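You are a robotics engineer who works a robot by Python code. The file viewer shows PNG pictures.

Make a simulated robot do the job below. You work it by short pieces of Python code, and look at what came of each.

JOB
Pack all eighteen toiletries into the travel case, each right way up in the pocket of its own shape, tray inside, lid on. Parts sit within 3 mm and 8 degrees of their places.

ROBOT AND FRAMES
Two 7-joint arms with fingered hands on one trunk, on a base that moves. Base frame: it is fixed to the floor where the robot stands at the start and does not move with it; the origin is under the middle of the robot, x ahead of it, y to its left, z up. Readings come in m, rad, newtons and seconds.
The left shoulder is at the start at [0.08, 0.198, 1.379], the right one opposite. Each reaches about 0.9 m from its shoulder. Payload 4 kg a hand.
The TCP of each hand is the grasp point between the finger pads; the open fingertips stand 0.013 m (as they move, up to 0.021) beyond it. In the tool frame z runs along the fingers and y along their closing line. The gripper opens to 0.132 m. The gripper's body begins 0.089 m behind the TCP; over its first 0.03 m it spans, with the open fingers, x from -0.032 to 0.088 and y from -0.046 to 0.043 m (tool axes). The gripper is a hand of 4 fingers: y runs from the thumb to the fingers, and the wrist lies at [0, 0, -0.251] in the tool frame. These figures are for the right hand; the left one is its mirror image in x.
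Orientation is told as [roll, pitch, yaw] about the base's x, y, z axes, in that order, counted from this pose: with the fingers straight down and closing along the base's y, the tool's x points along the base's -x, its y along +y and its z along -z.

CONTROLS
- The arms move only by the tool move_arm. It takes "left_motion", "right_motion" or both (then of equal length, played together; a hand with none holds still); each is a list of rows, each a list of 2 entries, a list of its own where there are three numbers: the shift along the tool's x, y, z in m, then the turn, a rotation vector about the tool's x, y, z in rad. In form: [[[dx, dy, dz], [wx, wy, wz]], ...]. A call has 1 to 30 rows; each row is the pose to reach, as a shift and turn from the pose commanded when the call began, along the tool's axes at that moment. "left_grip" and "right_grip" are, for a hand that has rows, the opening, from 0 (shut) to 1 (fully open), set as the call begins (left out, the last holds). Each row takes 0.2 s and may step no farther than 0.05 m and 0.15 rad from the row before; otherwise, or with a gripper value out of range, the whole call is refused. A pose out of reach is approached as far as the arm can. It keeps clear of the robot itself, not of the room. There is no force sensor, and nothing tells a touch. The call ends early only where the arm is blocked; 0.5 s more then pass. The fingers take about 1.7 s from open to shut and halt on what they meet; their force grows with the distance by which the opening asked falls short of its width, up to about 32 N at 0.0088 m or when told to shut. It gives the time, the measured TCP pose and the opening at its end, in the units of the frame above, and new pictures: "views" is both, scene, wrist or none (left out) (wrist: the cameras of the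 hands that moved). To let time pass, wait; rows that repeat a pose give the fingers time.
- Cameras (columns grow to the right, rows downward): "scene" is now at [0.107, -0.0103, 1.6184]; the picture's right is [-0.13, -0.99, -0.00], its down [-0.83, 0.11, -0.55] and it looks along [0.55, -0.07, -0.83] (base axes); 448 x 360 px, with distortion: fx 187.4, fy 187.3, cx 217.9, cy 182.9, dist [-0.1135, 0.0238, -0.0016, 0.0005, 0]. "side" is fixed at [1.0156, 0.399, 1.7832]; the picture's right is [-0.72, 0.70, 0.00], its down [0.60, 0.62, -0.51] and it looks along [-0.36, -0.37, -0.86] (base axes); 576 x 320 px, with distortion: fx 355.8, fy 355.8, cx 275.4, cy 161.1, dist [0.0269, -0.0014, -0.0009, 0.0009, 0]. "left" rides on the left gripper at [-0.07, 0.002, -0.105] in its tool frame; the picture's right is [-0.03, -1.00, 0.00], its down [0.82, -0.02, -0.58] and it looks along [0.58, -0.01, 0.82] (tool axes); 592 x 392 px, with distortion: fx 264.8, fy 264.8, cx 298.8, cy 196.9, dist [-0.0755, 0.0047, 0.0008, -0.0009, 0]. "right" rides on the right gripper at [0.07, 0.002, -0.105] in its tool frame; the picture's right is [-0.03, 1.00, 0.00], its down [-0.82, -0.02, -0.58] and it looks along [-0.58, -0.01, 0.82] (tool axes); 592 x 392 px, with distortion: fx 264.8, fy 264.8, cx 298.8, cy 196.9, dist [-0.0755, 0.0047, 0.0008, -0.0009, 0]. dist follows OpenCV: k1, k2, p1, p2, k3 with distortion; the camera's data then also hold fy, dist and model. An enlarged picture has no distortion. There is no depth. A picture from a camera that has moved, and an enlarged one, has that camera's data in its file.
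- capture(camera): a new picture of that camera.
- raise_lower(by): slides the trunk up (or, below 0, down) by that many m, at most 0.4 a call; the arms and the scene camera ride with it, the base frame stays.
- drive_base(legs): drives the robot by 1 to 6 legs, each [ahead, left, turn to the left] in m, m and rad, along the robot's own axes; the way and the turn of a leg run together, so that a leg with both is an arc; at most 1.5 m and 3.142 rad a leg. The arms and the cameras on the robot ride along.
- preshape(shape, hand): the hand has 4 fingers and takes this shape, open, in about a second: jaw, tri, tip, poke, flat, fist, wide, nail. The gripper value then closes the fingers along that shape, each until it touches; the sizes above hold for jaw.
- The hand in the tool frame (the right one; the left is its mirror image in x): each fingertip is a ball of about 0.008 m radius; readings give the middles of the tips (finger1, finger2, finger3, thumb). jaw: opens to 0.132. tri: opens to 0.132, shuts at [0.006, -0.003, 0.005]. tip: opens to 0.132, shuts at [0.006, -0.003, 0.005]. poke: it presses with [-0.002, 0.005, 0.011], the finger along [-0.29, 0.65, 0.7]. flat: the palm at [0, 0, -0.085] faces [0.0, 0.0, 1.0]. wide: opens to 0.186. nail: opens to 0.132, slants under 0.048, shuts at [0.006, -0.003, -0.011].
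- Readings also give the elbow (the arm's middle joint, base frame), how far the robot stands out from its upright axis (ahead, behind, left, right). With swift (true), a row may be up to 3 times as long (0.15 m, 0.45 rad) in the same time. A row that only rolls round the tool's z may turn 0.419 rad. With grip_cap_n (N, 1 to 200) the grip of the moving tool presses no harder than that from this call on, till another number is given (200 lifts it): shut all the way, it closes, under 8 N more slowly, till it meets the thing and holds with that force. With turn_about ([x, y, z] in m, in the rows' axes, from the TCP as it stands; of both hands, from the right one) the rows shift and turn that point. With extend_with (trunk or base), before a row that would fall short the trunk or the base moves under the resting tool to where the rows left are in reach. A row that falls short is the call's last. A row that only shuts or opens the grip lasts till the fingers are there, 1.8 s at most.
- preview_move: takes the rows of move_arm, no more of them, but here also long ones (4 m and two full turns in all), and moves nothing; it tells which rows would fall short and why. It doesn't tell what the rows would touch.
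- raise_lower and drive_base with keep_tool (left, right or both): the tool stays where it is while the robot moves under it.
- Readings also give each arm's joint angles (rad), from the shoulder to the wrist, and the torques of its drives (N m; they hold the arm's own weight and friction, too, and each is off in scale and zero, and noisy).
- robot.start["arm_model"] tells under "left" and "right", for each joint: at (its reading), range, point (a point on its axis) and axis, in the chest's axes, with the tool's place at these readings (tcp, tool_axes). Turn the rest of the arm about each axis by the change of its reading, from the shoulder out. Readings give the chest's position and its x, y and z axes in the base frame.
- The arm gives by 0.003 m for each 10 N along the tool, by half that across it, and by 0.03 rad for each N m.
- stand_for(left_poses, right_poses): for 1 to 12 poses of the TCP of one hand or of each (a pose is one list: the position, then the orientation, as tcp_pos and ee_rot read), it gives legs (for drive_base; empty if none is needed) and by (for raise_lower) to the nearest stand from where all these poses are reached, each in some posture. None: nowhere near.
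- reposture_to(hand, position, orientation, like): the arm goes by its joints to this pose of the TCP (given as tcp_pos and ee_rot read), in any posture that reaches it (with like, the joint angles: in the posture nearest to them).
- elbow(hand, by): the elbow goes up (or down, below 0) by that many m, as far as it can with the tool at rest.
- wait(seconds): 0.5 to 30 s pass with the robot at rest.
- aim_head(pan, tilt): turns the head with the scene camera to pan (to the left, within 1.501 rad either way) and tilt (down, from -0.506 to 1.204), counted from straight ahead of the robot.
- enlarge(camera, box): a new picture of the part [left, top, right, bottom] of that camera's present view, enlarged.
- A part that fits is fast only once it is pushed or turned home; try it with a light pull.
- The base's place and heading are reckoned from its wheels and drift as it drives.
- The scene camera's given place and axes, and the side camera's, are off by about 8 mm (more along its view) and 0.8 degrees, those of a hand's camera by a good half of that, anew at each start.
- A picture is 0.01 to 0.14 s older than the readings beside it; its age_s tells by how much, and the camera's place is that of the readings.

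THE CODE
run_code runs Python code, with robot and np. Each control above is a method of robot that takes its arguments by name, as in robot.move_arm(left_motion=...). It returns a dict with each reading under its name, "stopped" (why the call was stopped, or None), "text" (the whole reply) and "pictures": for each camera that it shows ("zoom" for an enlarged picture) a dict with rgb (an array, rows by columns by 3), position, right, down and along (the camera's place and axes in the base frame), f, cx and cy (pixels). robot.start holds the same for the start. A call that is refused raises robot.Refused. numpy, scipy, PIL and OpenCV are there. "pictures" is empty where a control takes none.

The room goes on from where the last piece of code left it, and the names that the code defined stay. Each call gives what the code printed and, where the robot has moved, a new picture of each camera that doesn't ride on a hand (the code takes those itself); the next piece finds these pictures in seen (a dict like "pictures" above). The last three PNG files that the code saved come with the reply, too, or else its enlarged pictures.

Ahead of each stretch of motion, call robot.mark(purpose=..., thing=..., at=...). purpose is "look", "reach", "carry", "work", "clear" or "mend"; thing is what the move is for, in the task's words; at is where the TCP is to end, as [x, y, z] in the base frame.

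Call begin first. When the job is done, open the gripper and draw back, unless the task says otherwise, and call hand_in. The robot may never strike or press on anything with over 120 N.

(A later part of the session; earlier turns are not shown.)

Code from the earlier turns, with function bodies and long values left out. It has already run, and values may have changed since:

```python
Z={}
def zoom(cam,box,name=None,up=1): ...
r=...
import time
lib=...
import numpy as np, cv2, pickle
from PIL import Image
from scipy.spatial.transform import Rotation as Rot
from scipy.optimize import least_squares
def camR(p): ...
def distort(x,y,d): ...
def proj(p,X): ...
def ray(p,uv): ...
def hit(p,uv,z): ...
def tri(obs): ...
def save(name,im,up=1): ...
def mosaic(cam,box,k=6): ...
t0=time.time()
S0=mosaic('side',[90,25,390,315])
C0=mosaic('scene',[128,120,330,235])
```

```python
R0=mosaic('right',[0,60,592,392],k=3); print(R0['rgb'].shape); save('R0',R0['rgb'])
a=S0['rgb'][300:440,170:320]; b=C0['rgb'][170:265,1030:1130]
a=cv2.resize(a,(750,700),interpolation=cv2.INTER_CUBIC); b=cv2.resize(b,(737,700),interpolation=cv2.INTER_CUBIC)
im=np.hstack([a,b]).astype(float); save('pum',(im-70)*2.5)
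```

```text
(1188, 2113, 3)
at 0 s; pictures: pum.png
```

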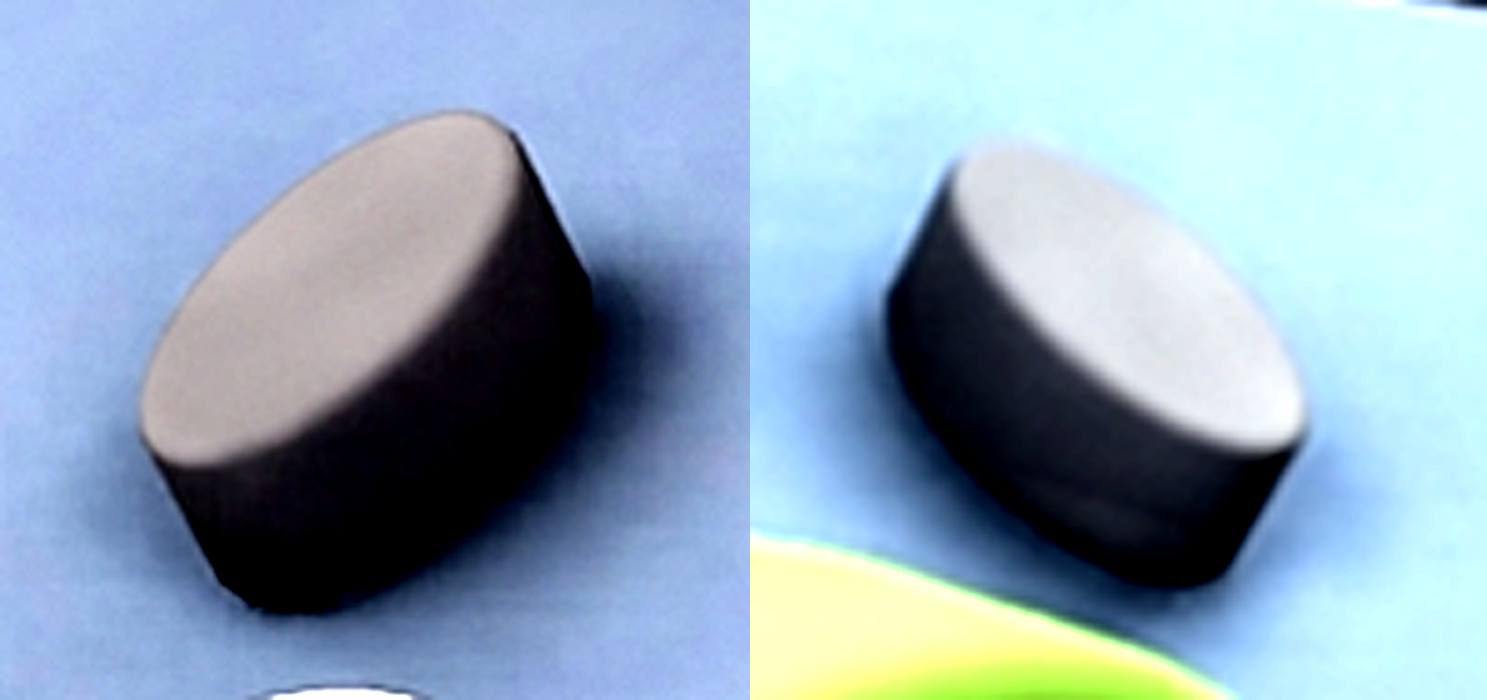

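View /workdir/runs/start0/R0.png

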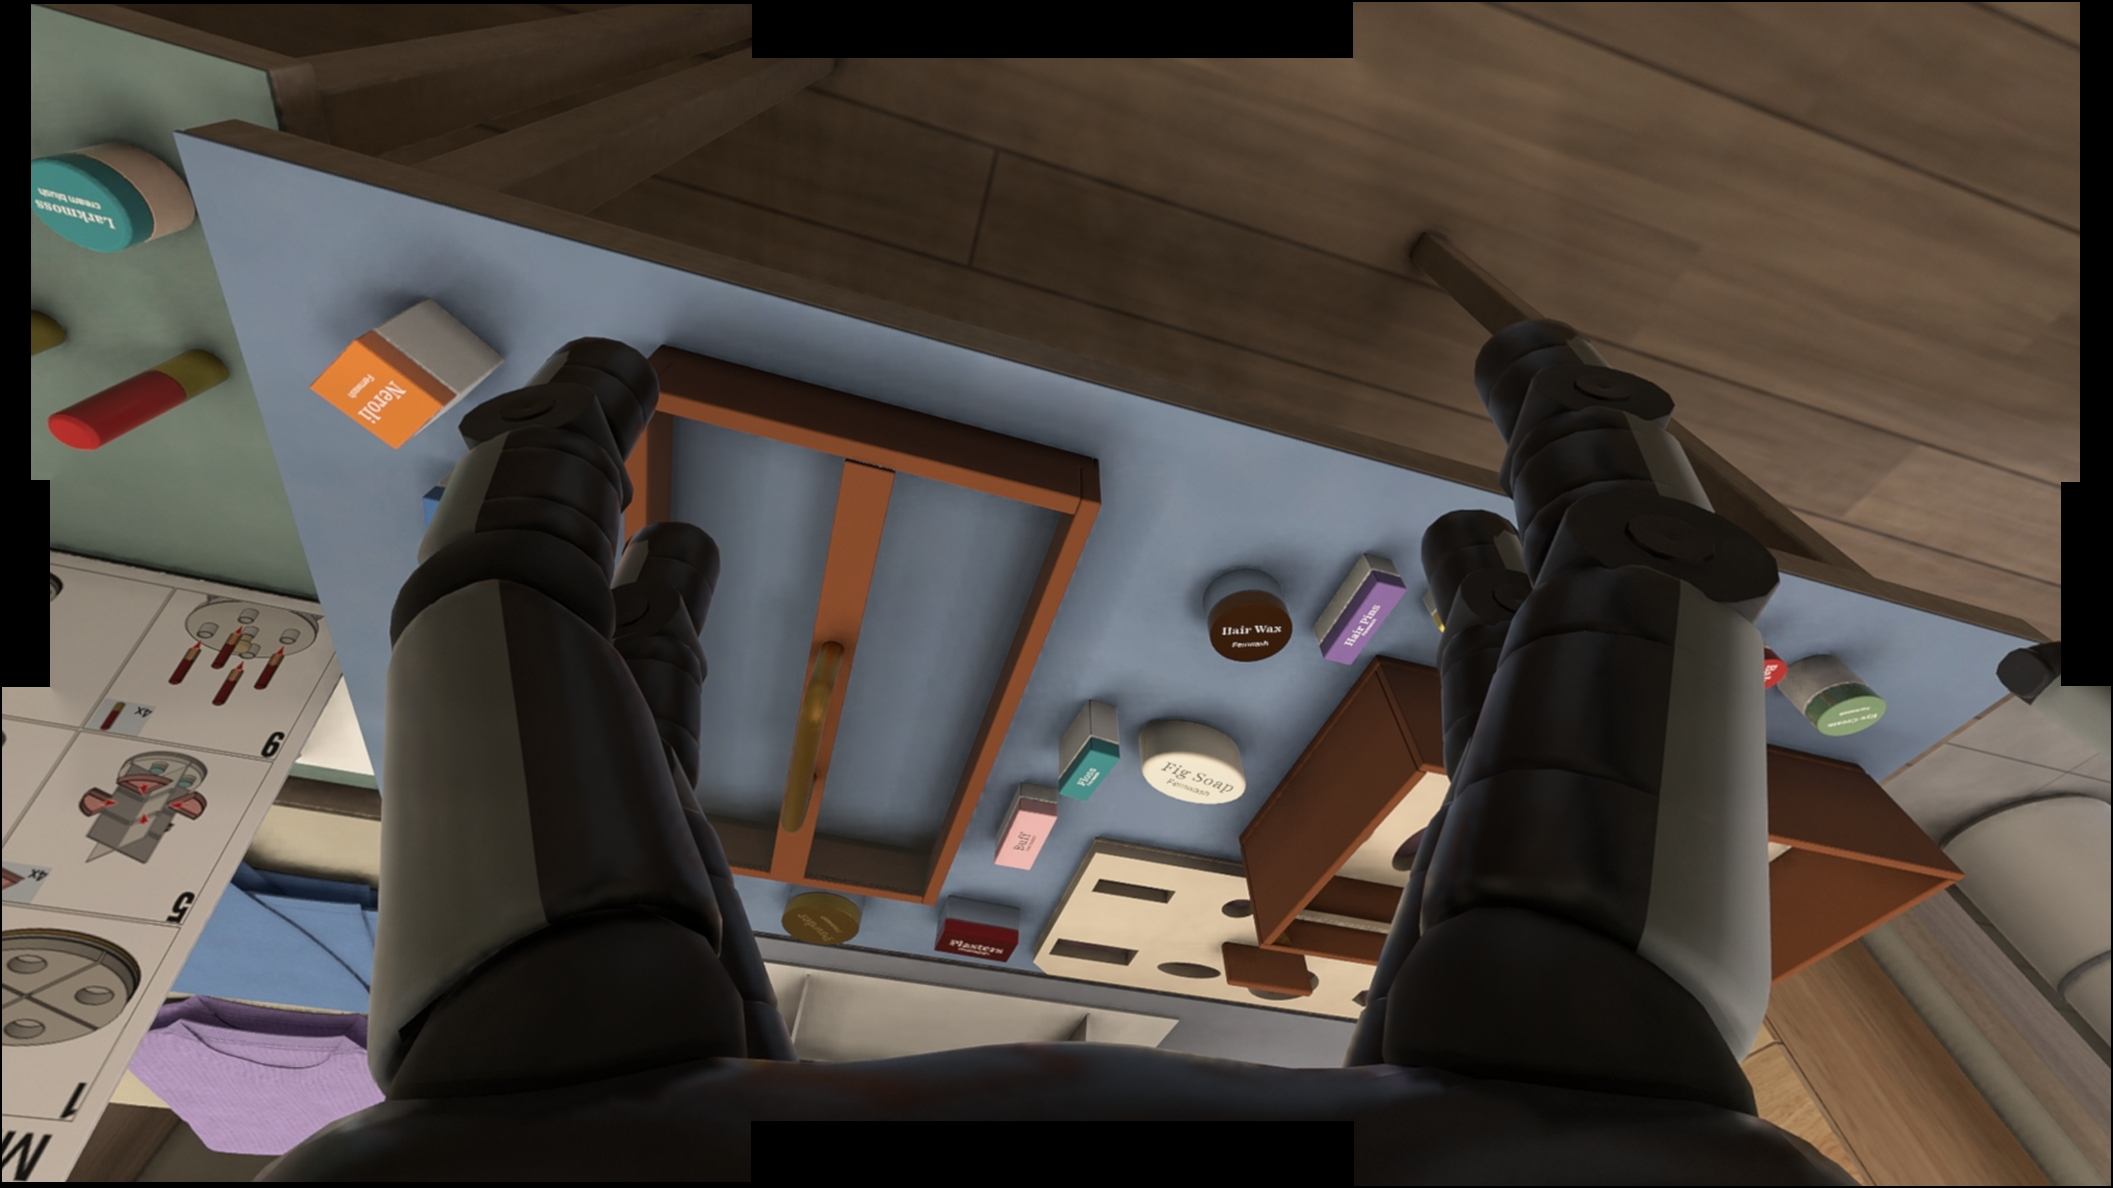

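```python
P={'S':S0,'C':C0,'R':R0}
cor={
't_nr':dict(S=(902,57),C=(1247,707),R=(174,131)),
't_nl':dict(S=(1726,1350),C=(23,495)),
't_fr':dict(S=(63,329),C=(1167,176)),
'tr_nr':dict(S=(655,802),C=(658,257),R=(1095,851)),
'tr_c1':dict(S=(342,926),C=(682,134),R=(1034,966)),
'tr_c2':dict(S=(319,966),C=(670,122),R=(1047,975)),
'tr_fl':dict(S=(523,1575),C=(363,86)),
'c_nr':dict(S=(1127,719),C=(503,393),R=(1421,769)),
'c_fr':dict(S=(758,871),C=(550,218),R=(1260,947)),
'c_fl':dict(S=(1076,1553),C=(173,169)),
'c_nl':dict(S=(1496,1353),R=(1965,876)),
'l_nl':dict(S=(1101,437),R=(1100,503)),
'l_fl':dict(S=(478,658),C=(777,211),R=(934,903)),
'l_nlb':dict(S=(1101,483),R=(1098,460)),
'ner1':dict(S=(886,100),R=(360,336)),
'ner2':dict(S=(830,95),R=(310,385)),
'ner3':dict(S=(815,138),R=(396,448)),
'ner4':dict(S=(876,144),R=(444,405)),
'wax':dict(S=(1080,627),C=(612,467),R=(1251,632)),
'soap':dict(S=(877,739),C=(613,343),R=(1194,777)),
'powder':dict(S=(299,642),C=(855,168),R=(821,923)),
}
for k,o in cor.items():
    X,e=tri([(P[c],uv) for c,uv in o.items()]); print(k,X.round(4),(e*1000).round(1))
```

```text
t_nr [ 0.3116 -0.5292  0.8174] [ 4.4 10.9 14.6]
t_nl [0.6082 0.3807 0.7982] [7.5 7.5]
t_fr [ 0.8308 -0.7201  0.802 ] [1.4 1.4]
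tr_nr [ 0.7815 -0.1809  0.8305] [ 4.9 12.5 10.4]
tr_c1 [ 0.939  -0.2317  0.8324] [ 5.8 15.5 12.7]
tr_c2 [ 0.9597 -0.2226  0.8302] [ 6. 16. 13.]
tr_fl [1.0681 0.0776 0.8021] [1.7 1.7]
c_nr [ 0.6013 -0.0211  0.8969] [ 7.1 10.4  8.6]
c_fr [ 0.7846 -0.0804  0.8928] [ 6.  12.5 10.4]
c_fl [0.8966 0.25   0.8708] [3.8 3.8]
c_nl [0.7196 0.3198 0.8994] [3.6 3.6]
l_nl [ 0.4694 -0.1726  0.8665] [0.4 0.4]
l_fl [ 0.8001 -0.294   0.8573] [ 6.1 12.8 11.6]
l_nlb [ 0.4713 -0.1716  0.8295] [0.9 0.9]
ner1 [ 0.3841 -0.4465  0.8745] [6. 6.]
ner2 [ 0.4041 -0.4776  0.8718] [5.2 5.2]
ner3 [ 0.4333 -0.4586  0.8702] [3.6 3.6]
ner4 [ 0.4122 -0.4258  0.8742] [3. 3.]
wax [ 0.5545 -0.101   0.8484] [ 5.4 11.9  9.8]
soap [ 0.6781 -0.122   0.8457] [ 5.1 12.1 10.1]
powder [ 0.8601 -0.3869  0.8391] [ 4.  13.2 11.5]
at 0 s; pictures: none, as the robot has not moved
```

```python
lib2=r'''
def corr(p,d):
    R=camR(p); q=dict(p)
    q['position']=p['position']+R@np.asarray(d[:3]); R2=R@Rot.from_rotvec(d[3:6]).as_matrix()
    q['right'],q['down'],q['along']=R2[:,0],R2[:,1],R2[:,2]
    return q
R_DOWN=np.diag([-1.,1.,-1.])
def toolR(rpy): return Rot.from_euler('xyz',rpy).as_matrix()@R_DOWN
def toRPY(R): return Rot.from_matrix(R@R_DOWN.T).as_euler('xyz')
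def Rz(a): return Rot.from_euler('z',a).as_matrix()
'''
open('lib.py','a').write(lib2); exec(lib2)
st=robot.start
tips={h:np.array(st[h+'_tcp_pos'])+np.array(st[h+'_fingertips'])@toolR(st[h+'_ee_rot']).T for h in ['left','right']}
for n,p in P.items():
    print(n,{h:proj(p,tips[h]).round(0).tolist() for h in tips})
```

```text
S {'left': [[1748.0, 523.0], [1797.0, 478.0], [1544.0, 307.0], [1495.0, 346.0]], 'right': [[1388.0, 131.0], [1341.0, 165.0], [1133.0, 24.0], [1180.0, -8.0]]}
C {'left': [[183.0, 589.0], [180.0, 649.0], [450.0, 615.0], [445.0, 557.0]], 'right': [[698.0, 648.0], [685.0, 587.0], [938.0, 555.0], [959.0, 613.0]]}
R {'left': [[2862.0, 644.0], [3137.0, 498.0], [2247.0, 518.0], [2098.0, 662.0]], 'right': [[1542.0, 341.0], [1481.0, 533.0], [638.0, 552.0], [557.0, 369.0]]}
at 0 s; pictures: none, as the robot has not moved
```

```python
anch=[('S',tips['left'][0],(1760,522)),('S',tips['left'][3],(1500,341)),('S',tips['right'][0],(1397,124)),('S',tips['right'][1],(1348,160)),('S',tips['right'][2],(1139,14)),
('C',tips['left'][2],(472,630)),('C',tips['left'][3],(468,570)),('C',tips['right'][0],(722,665)),('C',tips['right'][1],(708,602)),
('R',tips['right'][0],(1528,365)),('R',tips['right'][1],(1467,553)),('R',tips['right'][2],(673,565)),('R',tips['right'][3],(607,388)),('R',tips['left'][3],(2025,675))]
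names=list(cor); X0=np.array([tri([(P[c],uv) for c,uv in cor[k].items()])[0] for k in names])
groups=[['t_nr','t_nl','t_fr','l_nlb'],['tr_nr','tr_c1','tr_c2','tr_fl'],['c_nr','c_fr','c_fl','c_nl'],['l_nl','l_fl'],['ner1','ner2','ner3','ner4']]
def res(x):
    d={c:x[6*i:6*i+6] for i,c in enumerate('SCR')}; X=x[18:].reshape(-1,3); Q={c:corr(P[c],d[c]) for c in d}
    r=[]
    for c in d:
        s=0.6 if c=='R' else 1
        r+=list(d[c][:3]/(0.007*s))+list(d[c][3:]/(0.012*s))
    for i,k in enumerate(names):
        for c,uv in cor[k].items(): r+=list((proj(Q[c],X[i])-uv)/1.5)
    for c,Xa,uv in anch:
        dist=np.linalg.norm(Xa-P[c]['position']); r+=list((proj(Q[c],Xa)-uv)/(0.002*P[c]['f']/dist))
    for g in groups:
        zs=X[[names.index(k) for k in g],2]; r+=list((zs-zs.mean())/0.0005)
    return np.array(r)
s=least_squares(res,np.r_[np.zeros(18),X0.ravel()],x_scale=0.001)
print(s.cost,len(s.fun)); D0={c:s.x[6*i:6*i+6] for i,c in enumerate('SCR')}
for c in D0: print(c,(D0[c]*1000).round(1))
X=dict(zip(names,s.x[18:].reshape(-1,3)))
for k in names: print(k,X[k].round(4))
Q={c:corr(P[c],D0[c]) for c in P}
for c,Xa,uv in anch: print(c,(proj(Q[c],Xa)-uv).round(1))
```

```text
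55.704811108948256 168
S [ 5.2 -1.   7.4 -2.  -4.7 -5.7]
C [ -5.7  -1.4  -6.8  13.  -12.   -2.2]
R [ -1.5  -1.6 -10.2   6.9   0.3  -7.4]
t_nr [ 0.3166 -0.5243  0.822 ]
t_nl [0.6124 0.3858 0.822 ]
t_fr [ 0.8385 -0.6928  0.8219]
tr_nr [ 0.7879 -0.1728  0.8357]
tr_c1 [ 0.9453 -0.2227  0.8365]
tr_c2 [ 0.9655 -0.2125  0.8361]
tr_fl [1.0626 0.0937 0.8361]
c_nr [ 0.6076 -0.0125  0.8992]
c_fr [ 0.791  -0.071   0.8987]
c_fl [0.8955 0.2594 0.8991]
c_nl [0.7142 0.3217 0.899 ]
l_nl [ 0.4691 -0.1739  0.8609]
l_fl [ 0.8074 -0.2877  0.8611]
l_nlb [ 0.4707 -0.1733  0.8222]
ner1 [ 0.3824 -0.4571  0.8648]
ner2 [ 0.4027 -0.4876  0.8646]
ner3 [ 0.4324 -0.4675  0.8645]
ner4 [ 0.4113 -0.4369  0.865 ]
wax [ 0.5612 -0.0941  0.8492]
soap [ 0.6851 -0.1147  0.8486]
powder [ 0.8665 -0.3792  0.8434]
S [-5.7  0.5]
S [-0.   1.5]
S [-3.1  0.7]
S [-2.  -1.1]
S [-1.5  1.8]
C [2.2 0.4]
C [0.9 2.2]
C [-1.3 -1.1]
C [-0.8  1.5]
R [-14.7   6.5]
R [-7.7 -6. ]
R [ 0.7 -5.9]
R [-0.7  2.3]
R [17.3 -2.5]
at 0 s; pictures: none, as the robot has not moved
```

```python
TH=np.arctan2(-(X['t_nl'][0]-X['t_nr'][0]),X['t_nl'][1]-X['t_nr'][1]); O=(X['t_nl']+X['t_nr'])/2; ZT=O[2]
print(np.degrees(TH),O)
def T2W(u): return np.asarray(u,float)@Rz(TH).T+O
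def W2T(x): return (np.asarray(x,float)-O)@Rz(TH)
def ortho(p,h,ur,vr,res=0.0005,grid=0.05,T=None):
    # picture: up = +u, left = +v
    T=T or T2W
    us=np.arange(ur[1],ur[0],-res); vs=np.arange(vr[1],vr[0],-res)
    U,V=np.meshgrid(us,vs,indexing='ij')
    uv=proj(p,T(np.stack([U,V,np.full_like(U,h)],-1))).astype(np.float32)
    im=cv2.remap(p['rgb'],uv[...,0],uv[...,1],cv2.INTER_CUBIC)
    if grid:
        for u in np.arange(np.ceil(ur[0]/grid)*grid,ur[1],grid):
            y=int(round((ur[1]-u)/res)); cv2.line(im,(0,y),(12,y),(255,255,0),1); cv2.putText(im,'%.2f'%u,(14,y+4),0,0.45,(255,255,0),1)
        for v in np.arange(np.ceil(vr[0]/grid)*grid,vr[1],grid):
            x=int(round((vr[1]-v)/res)); cv2.line(im,(x,0),(x,12),(255,255,0),1); cv2.putText(im,'%.2f'%v,(x-18,26),0,0.45,(255,255,0),1)
    return im
for k in names: print(k,W2T(X[k]).round(4))
save('o1',ortho(Q['S'],0.014,(0,0.6),(-0.5,0.5)))
```

```text
-18.005944891727168 [ 0.46454141 -0.06924118  0.82197496]
t_nr [ 0.     -0.4784 -0.    ]
t_nl [0.     0.4784 0.    ]
t_fr [ 5.484e-01 -4.774e-01 -1.000e-04]
tr_nr [0.3395 0.0015 0.0137]
tr_c1 [0.5047 0.0027 0.0145]
tr_c2 [0.5207 0.0186 0.0141]
tr_fl [0.5184 0.3398 0.0141]
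c_nr [0.1185 0.0982 0.0772]
c_fr [0.311  0.0992 0.0767]
c_fl [0.3083 0.4458 0.0771]
c_nl [0.1166 0.449  0.0771]
l_nl [ 0.0367 -0.0981  0.0389]
l_fl [ 0.3936 -0.1018  0.0391]
l_nlb [ 0.038  -0.0971  0.0002]
ner1 [ 0.0418 -0.3943  0.0429]
ner2 [ 0.0705 -0.417   0.0427]
ner3 [ 0.0925 -0.3887  0.0425]
ner4 [ 0.063  -0.3661  0.0431]
wax [0.0996 0.0062 0.0272]
soap [0.2238 0.025  0.0266]
powder [ 0.4781 -0.1705  0.0214]
at 0 s; pictures: o1.png
```

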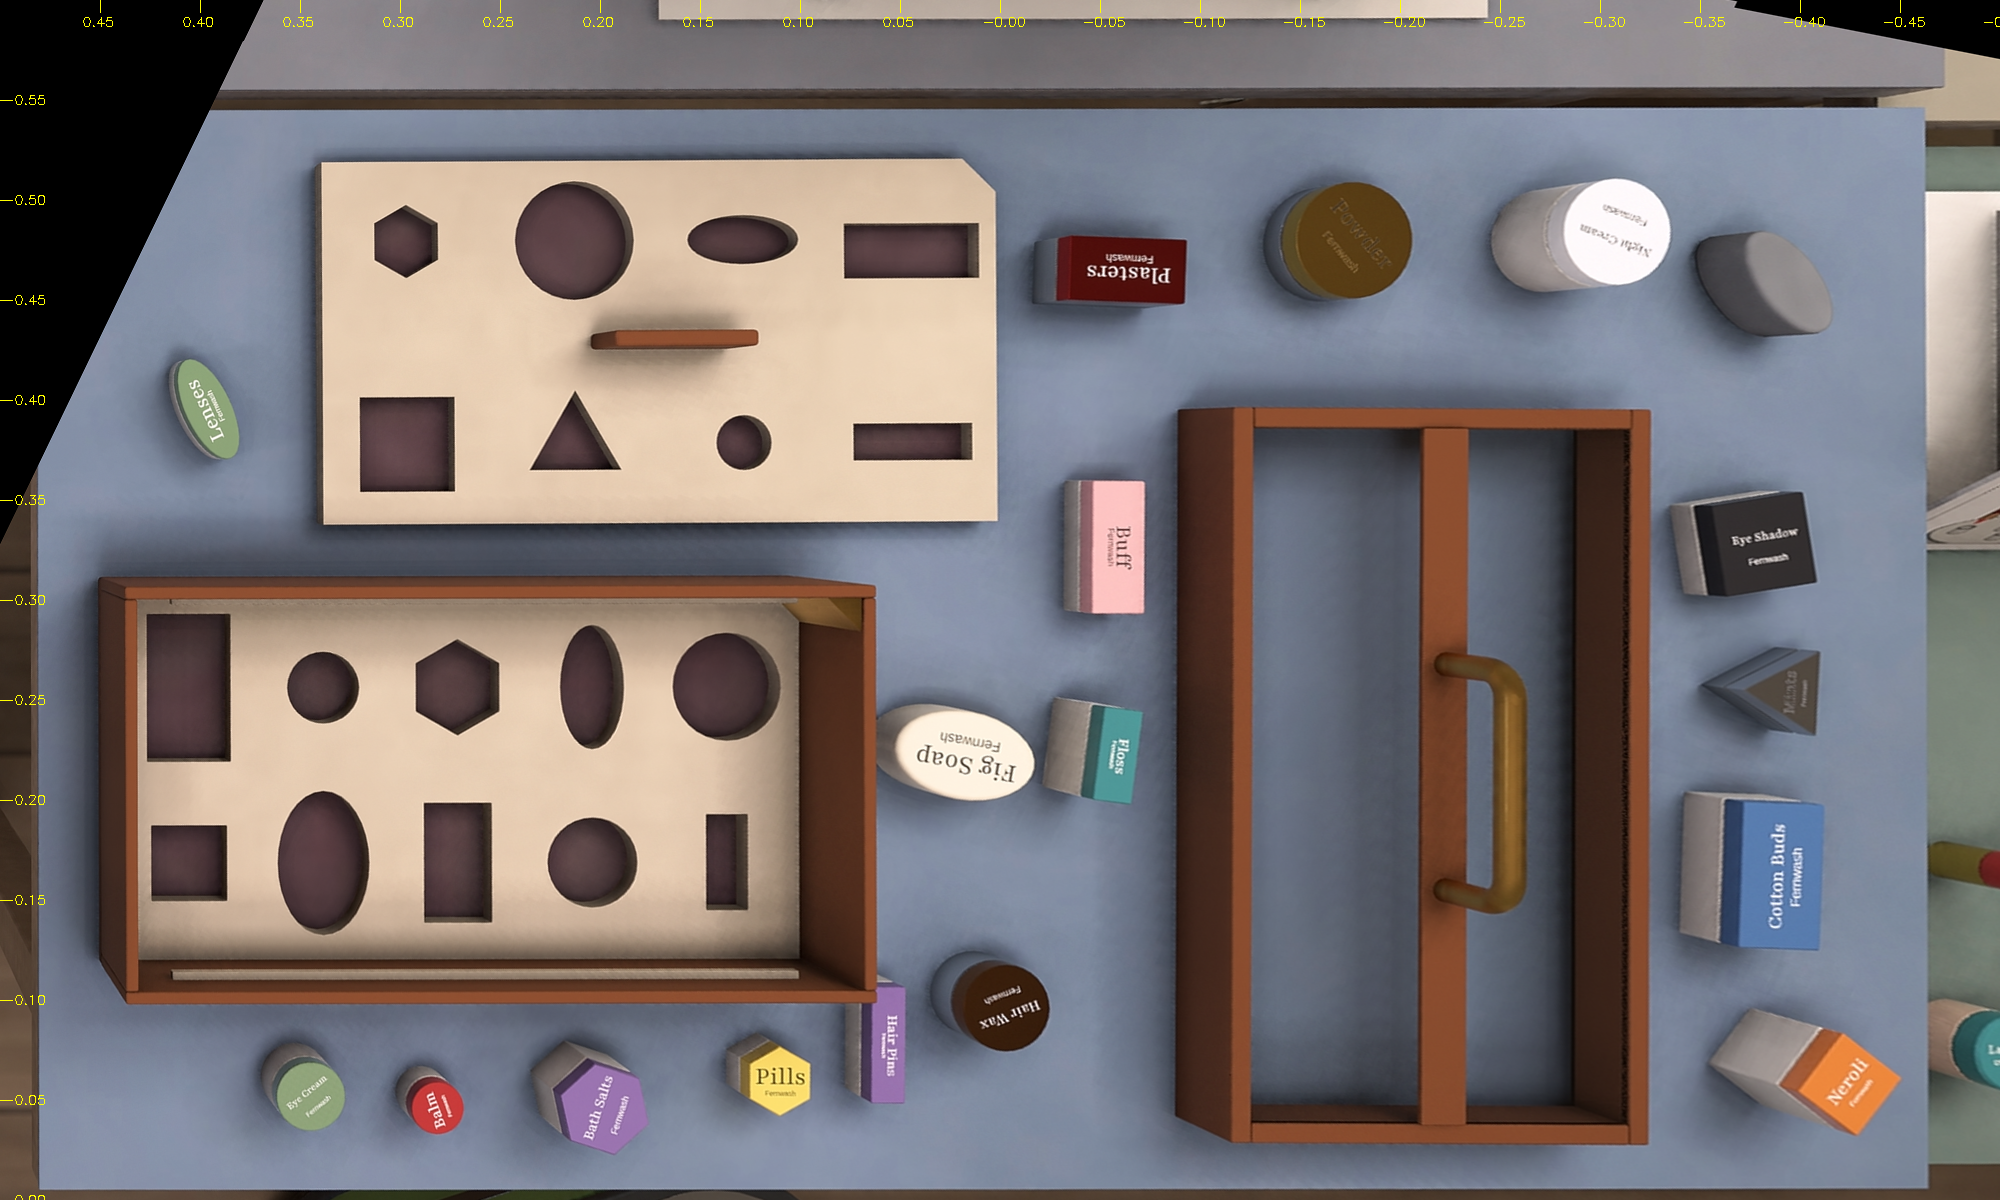

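```python
def crop(p,uv,w,h,k):
    x,y=uv; M=np.array([[k,0,w/2-k*x],[0,k,h/2-k*y]],float)
    return cv2.warpAffine(p['rgb'],M,(w,h),flags=cv2.INTER_CUBIC)
def sheet(ims,n):
    while len(ims)%n: ims.append(np.zeros_like(ims[0]))
    return np.vstack([np.hstack(ims[i:i+n]) for i in range(0,len(ims),n)])
save('c1',sheet([crop(S0,uv,480,480,3) for uv in [(853,143),(718,220),(568,255),(462,310),(240,495),(302,652),(388,805),(642,712),(826,652),(1080,638),(1338,900),(1476,1146)]],4))
save('c2',sheet([crop(S0,uv,640,480,4) for uv in [(960,240),(410,430),(1070,440),(800,900),(1130,770),(1450,1350)]],3))
z=zoom('right',[250,150,350,216],'lidR',2)
```

```text
at 0 s; pictures: c1.png, c2.png, lidR.png
```

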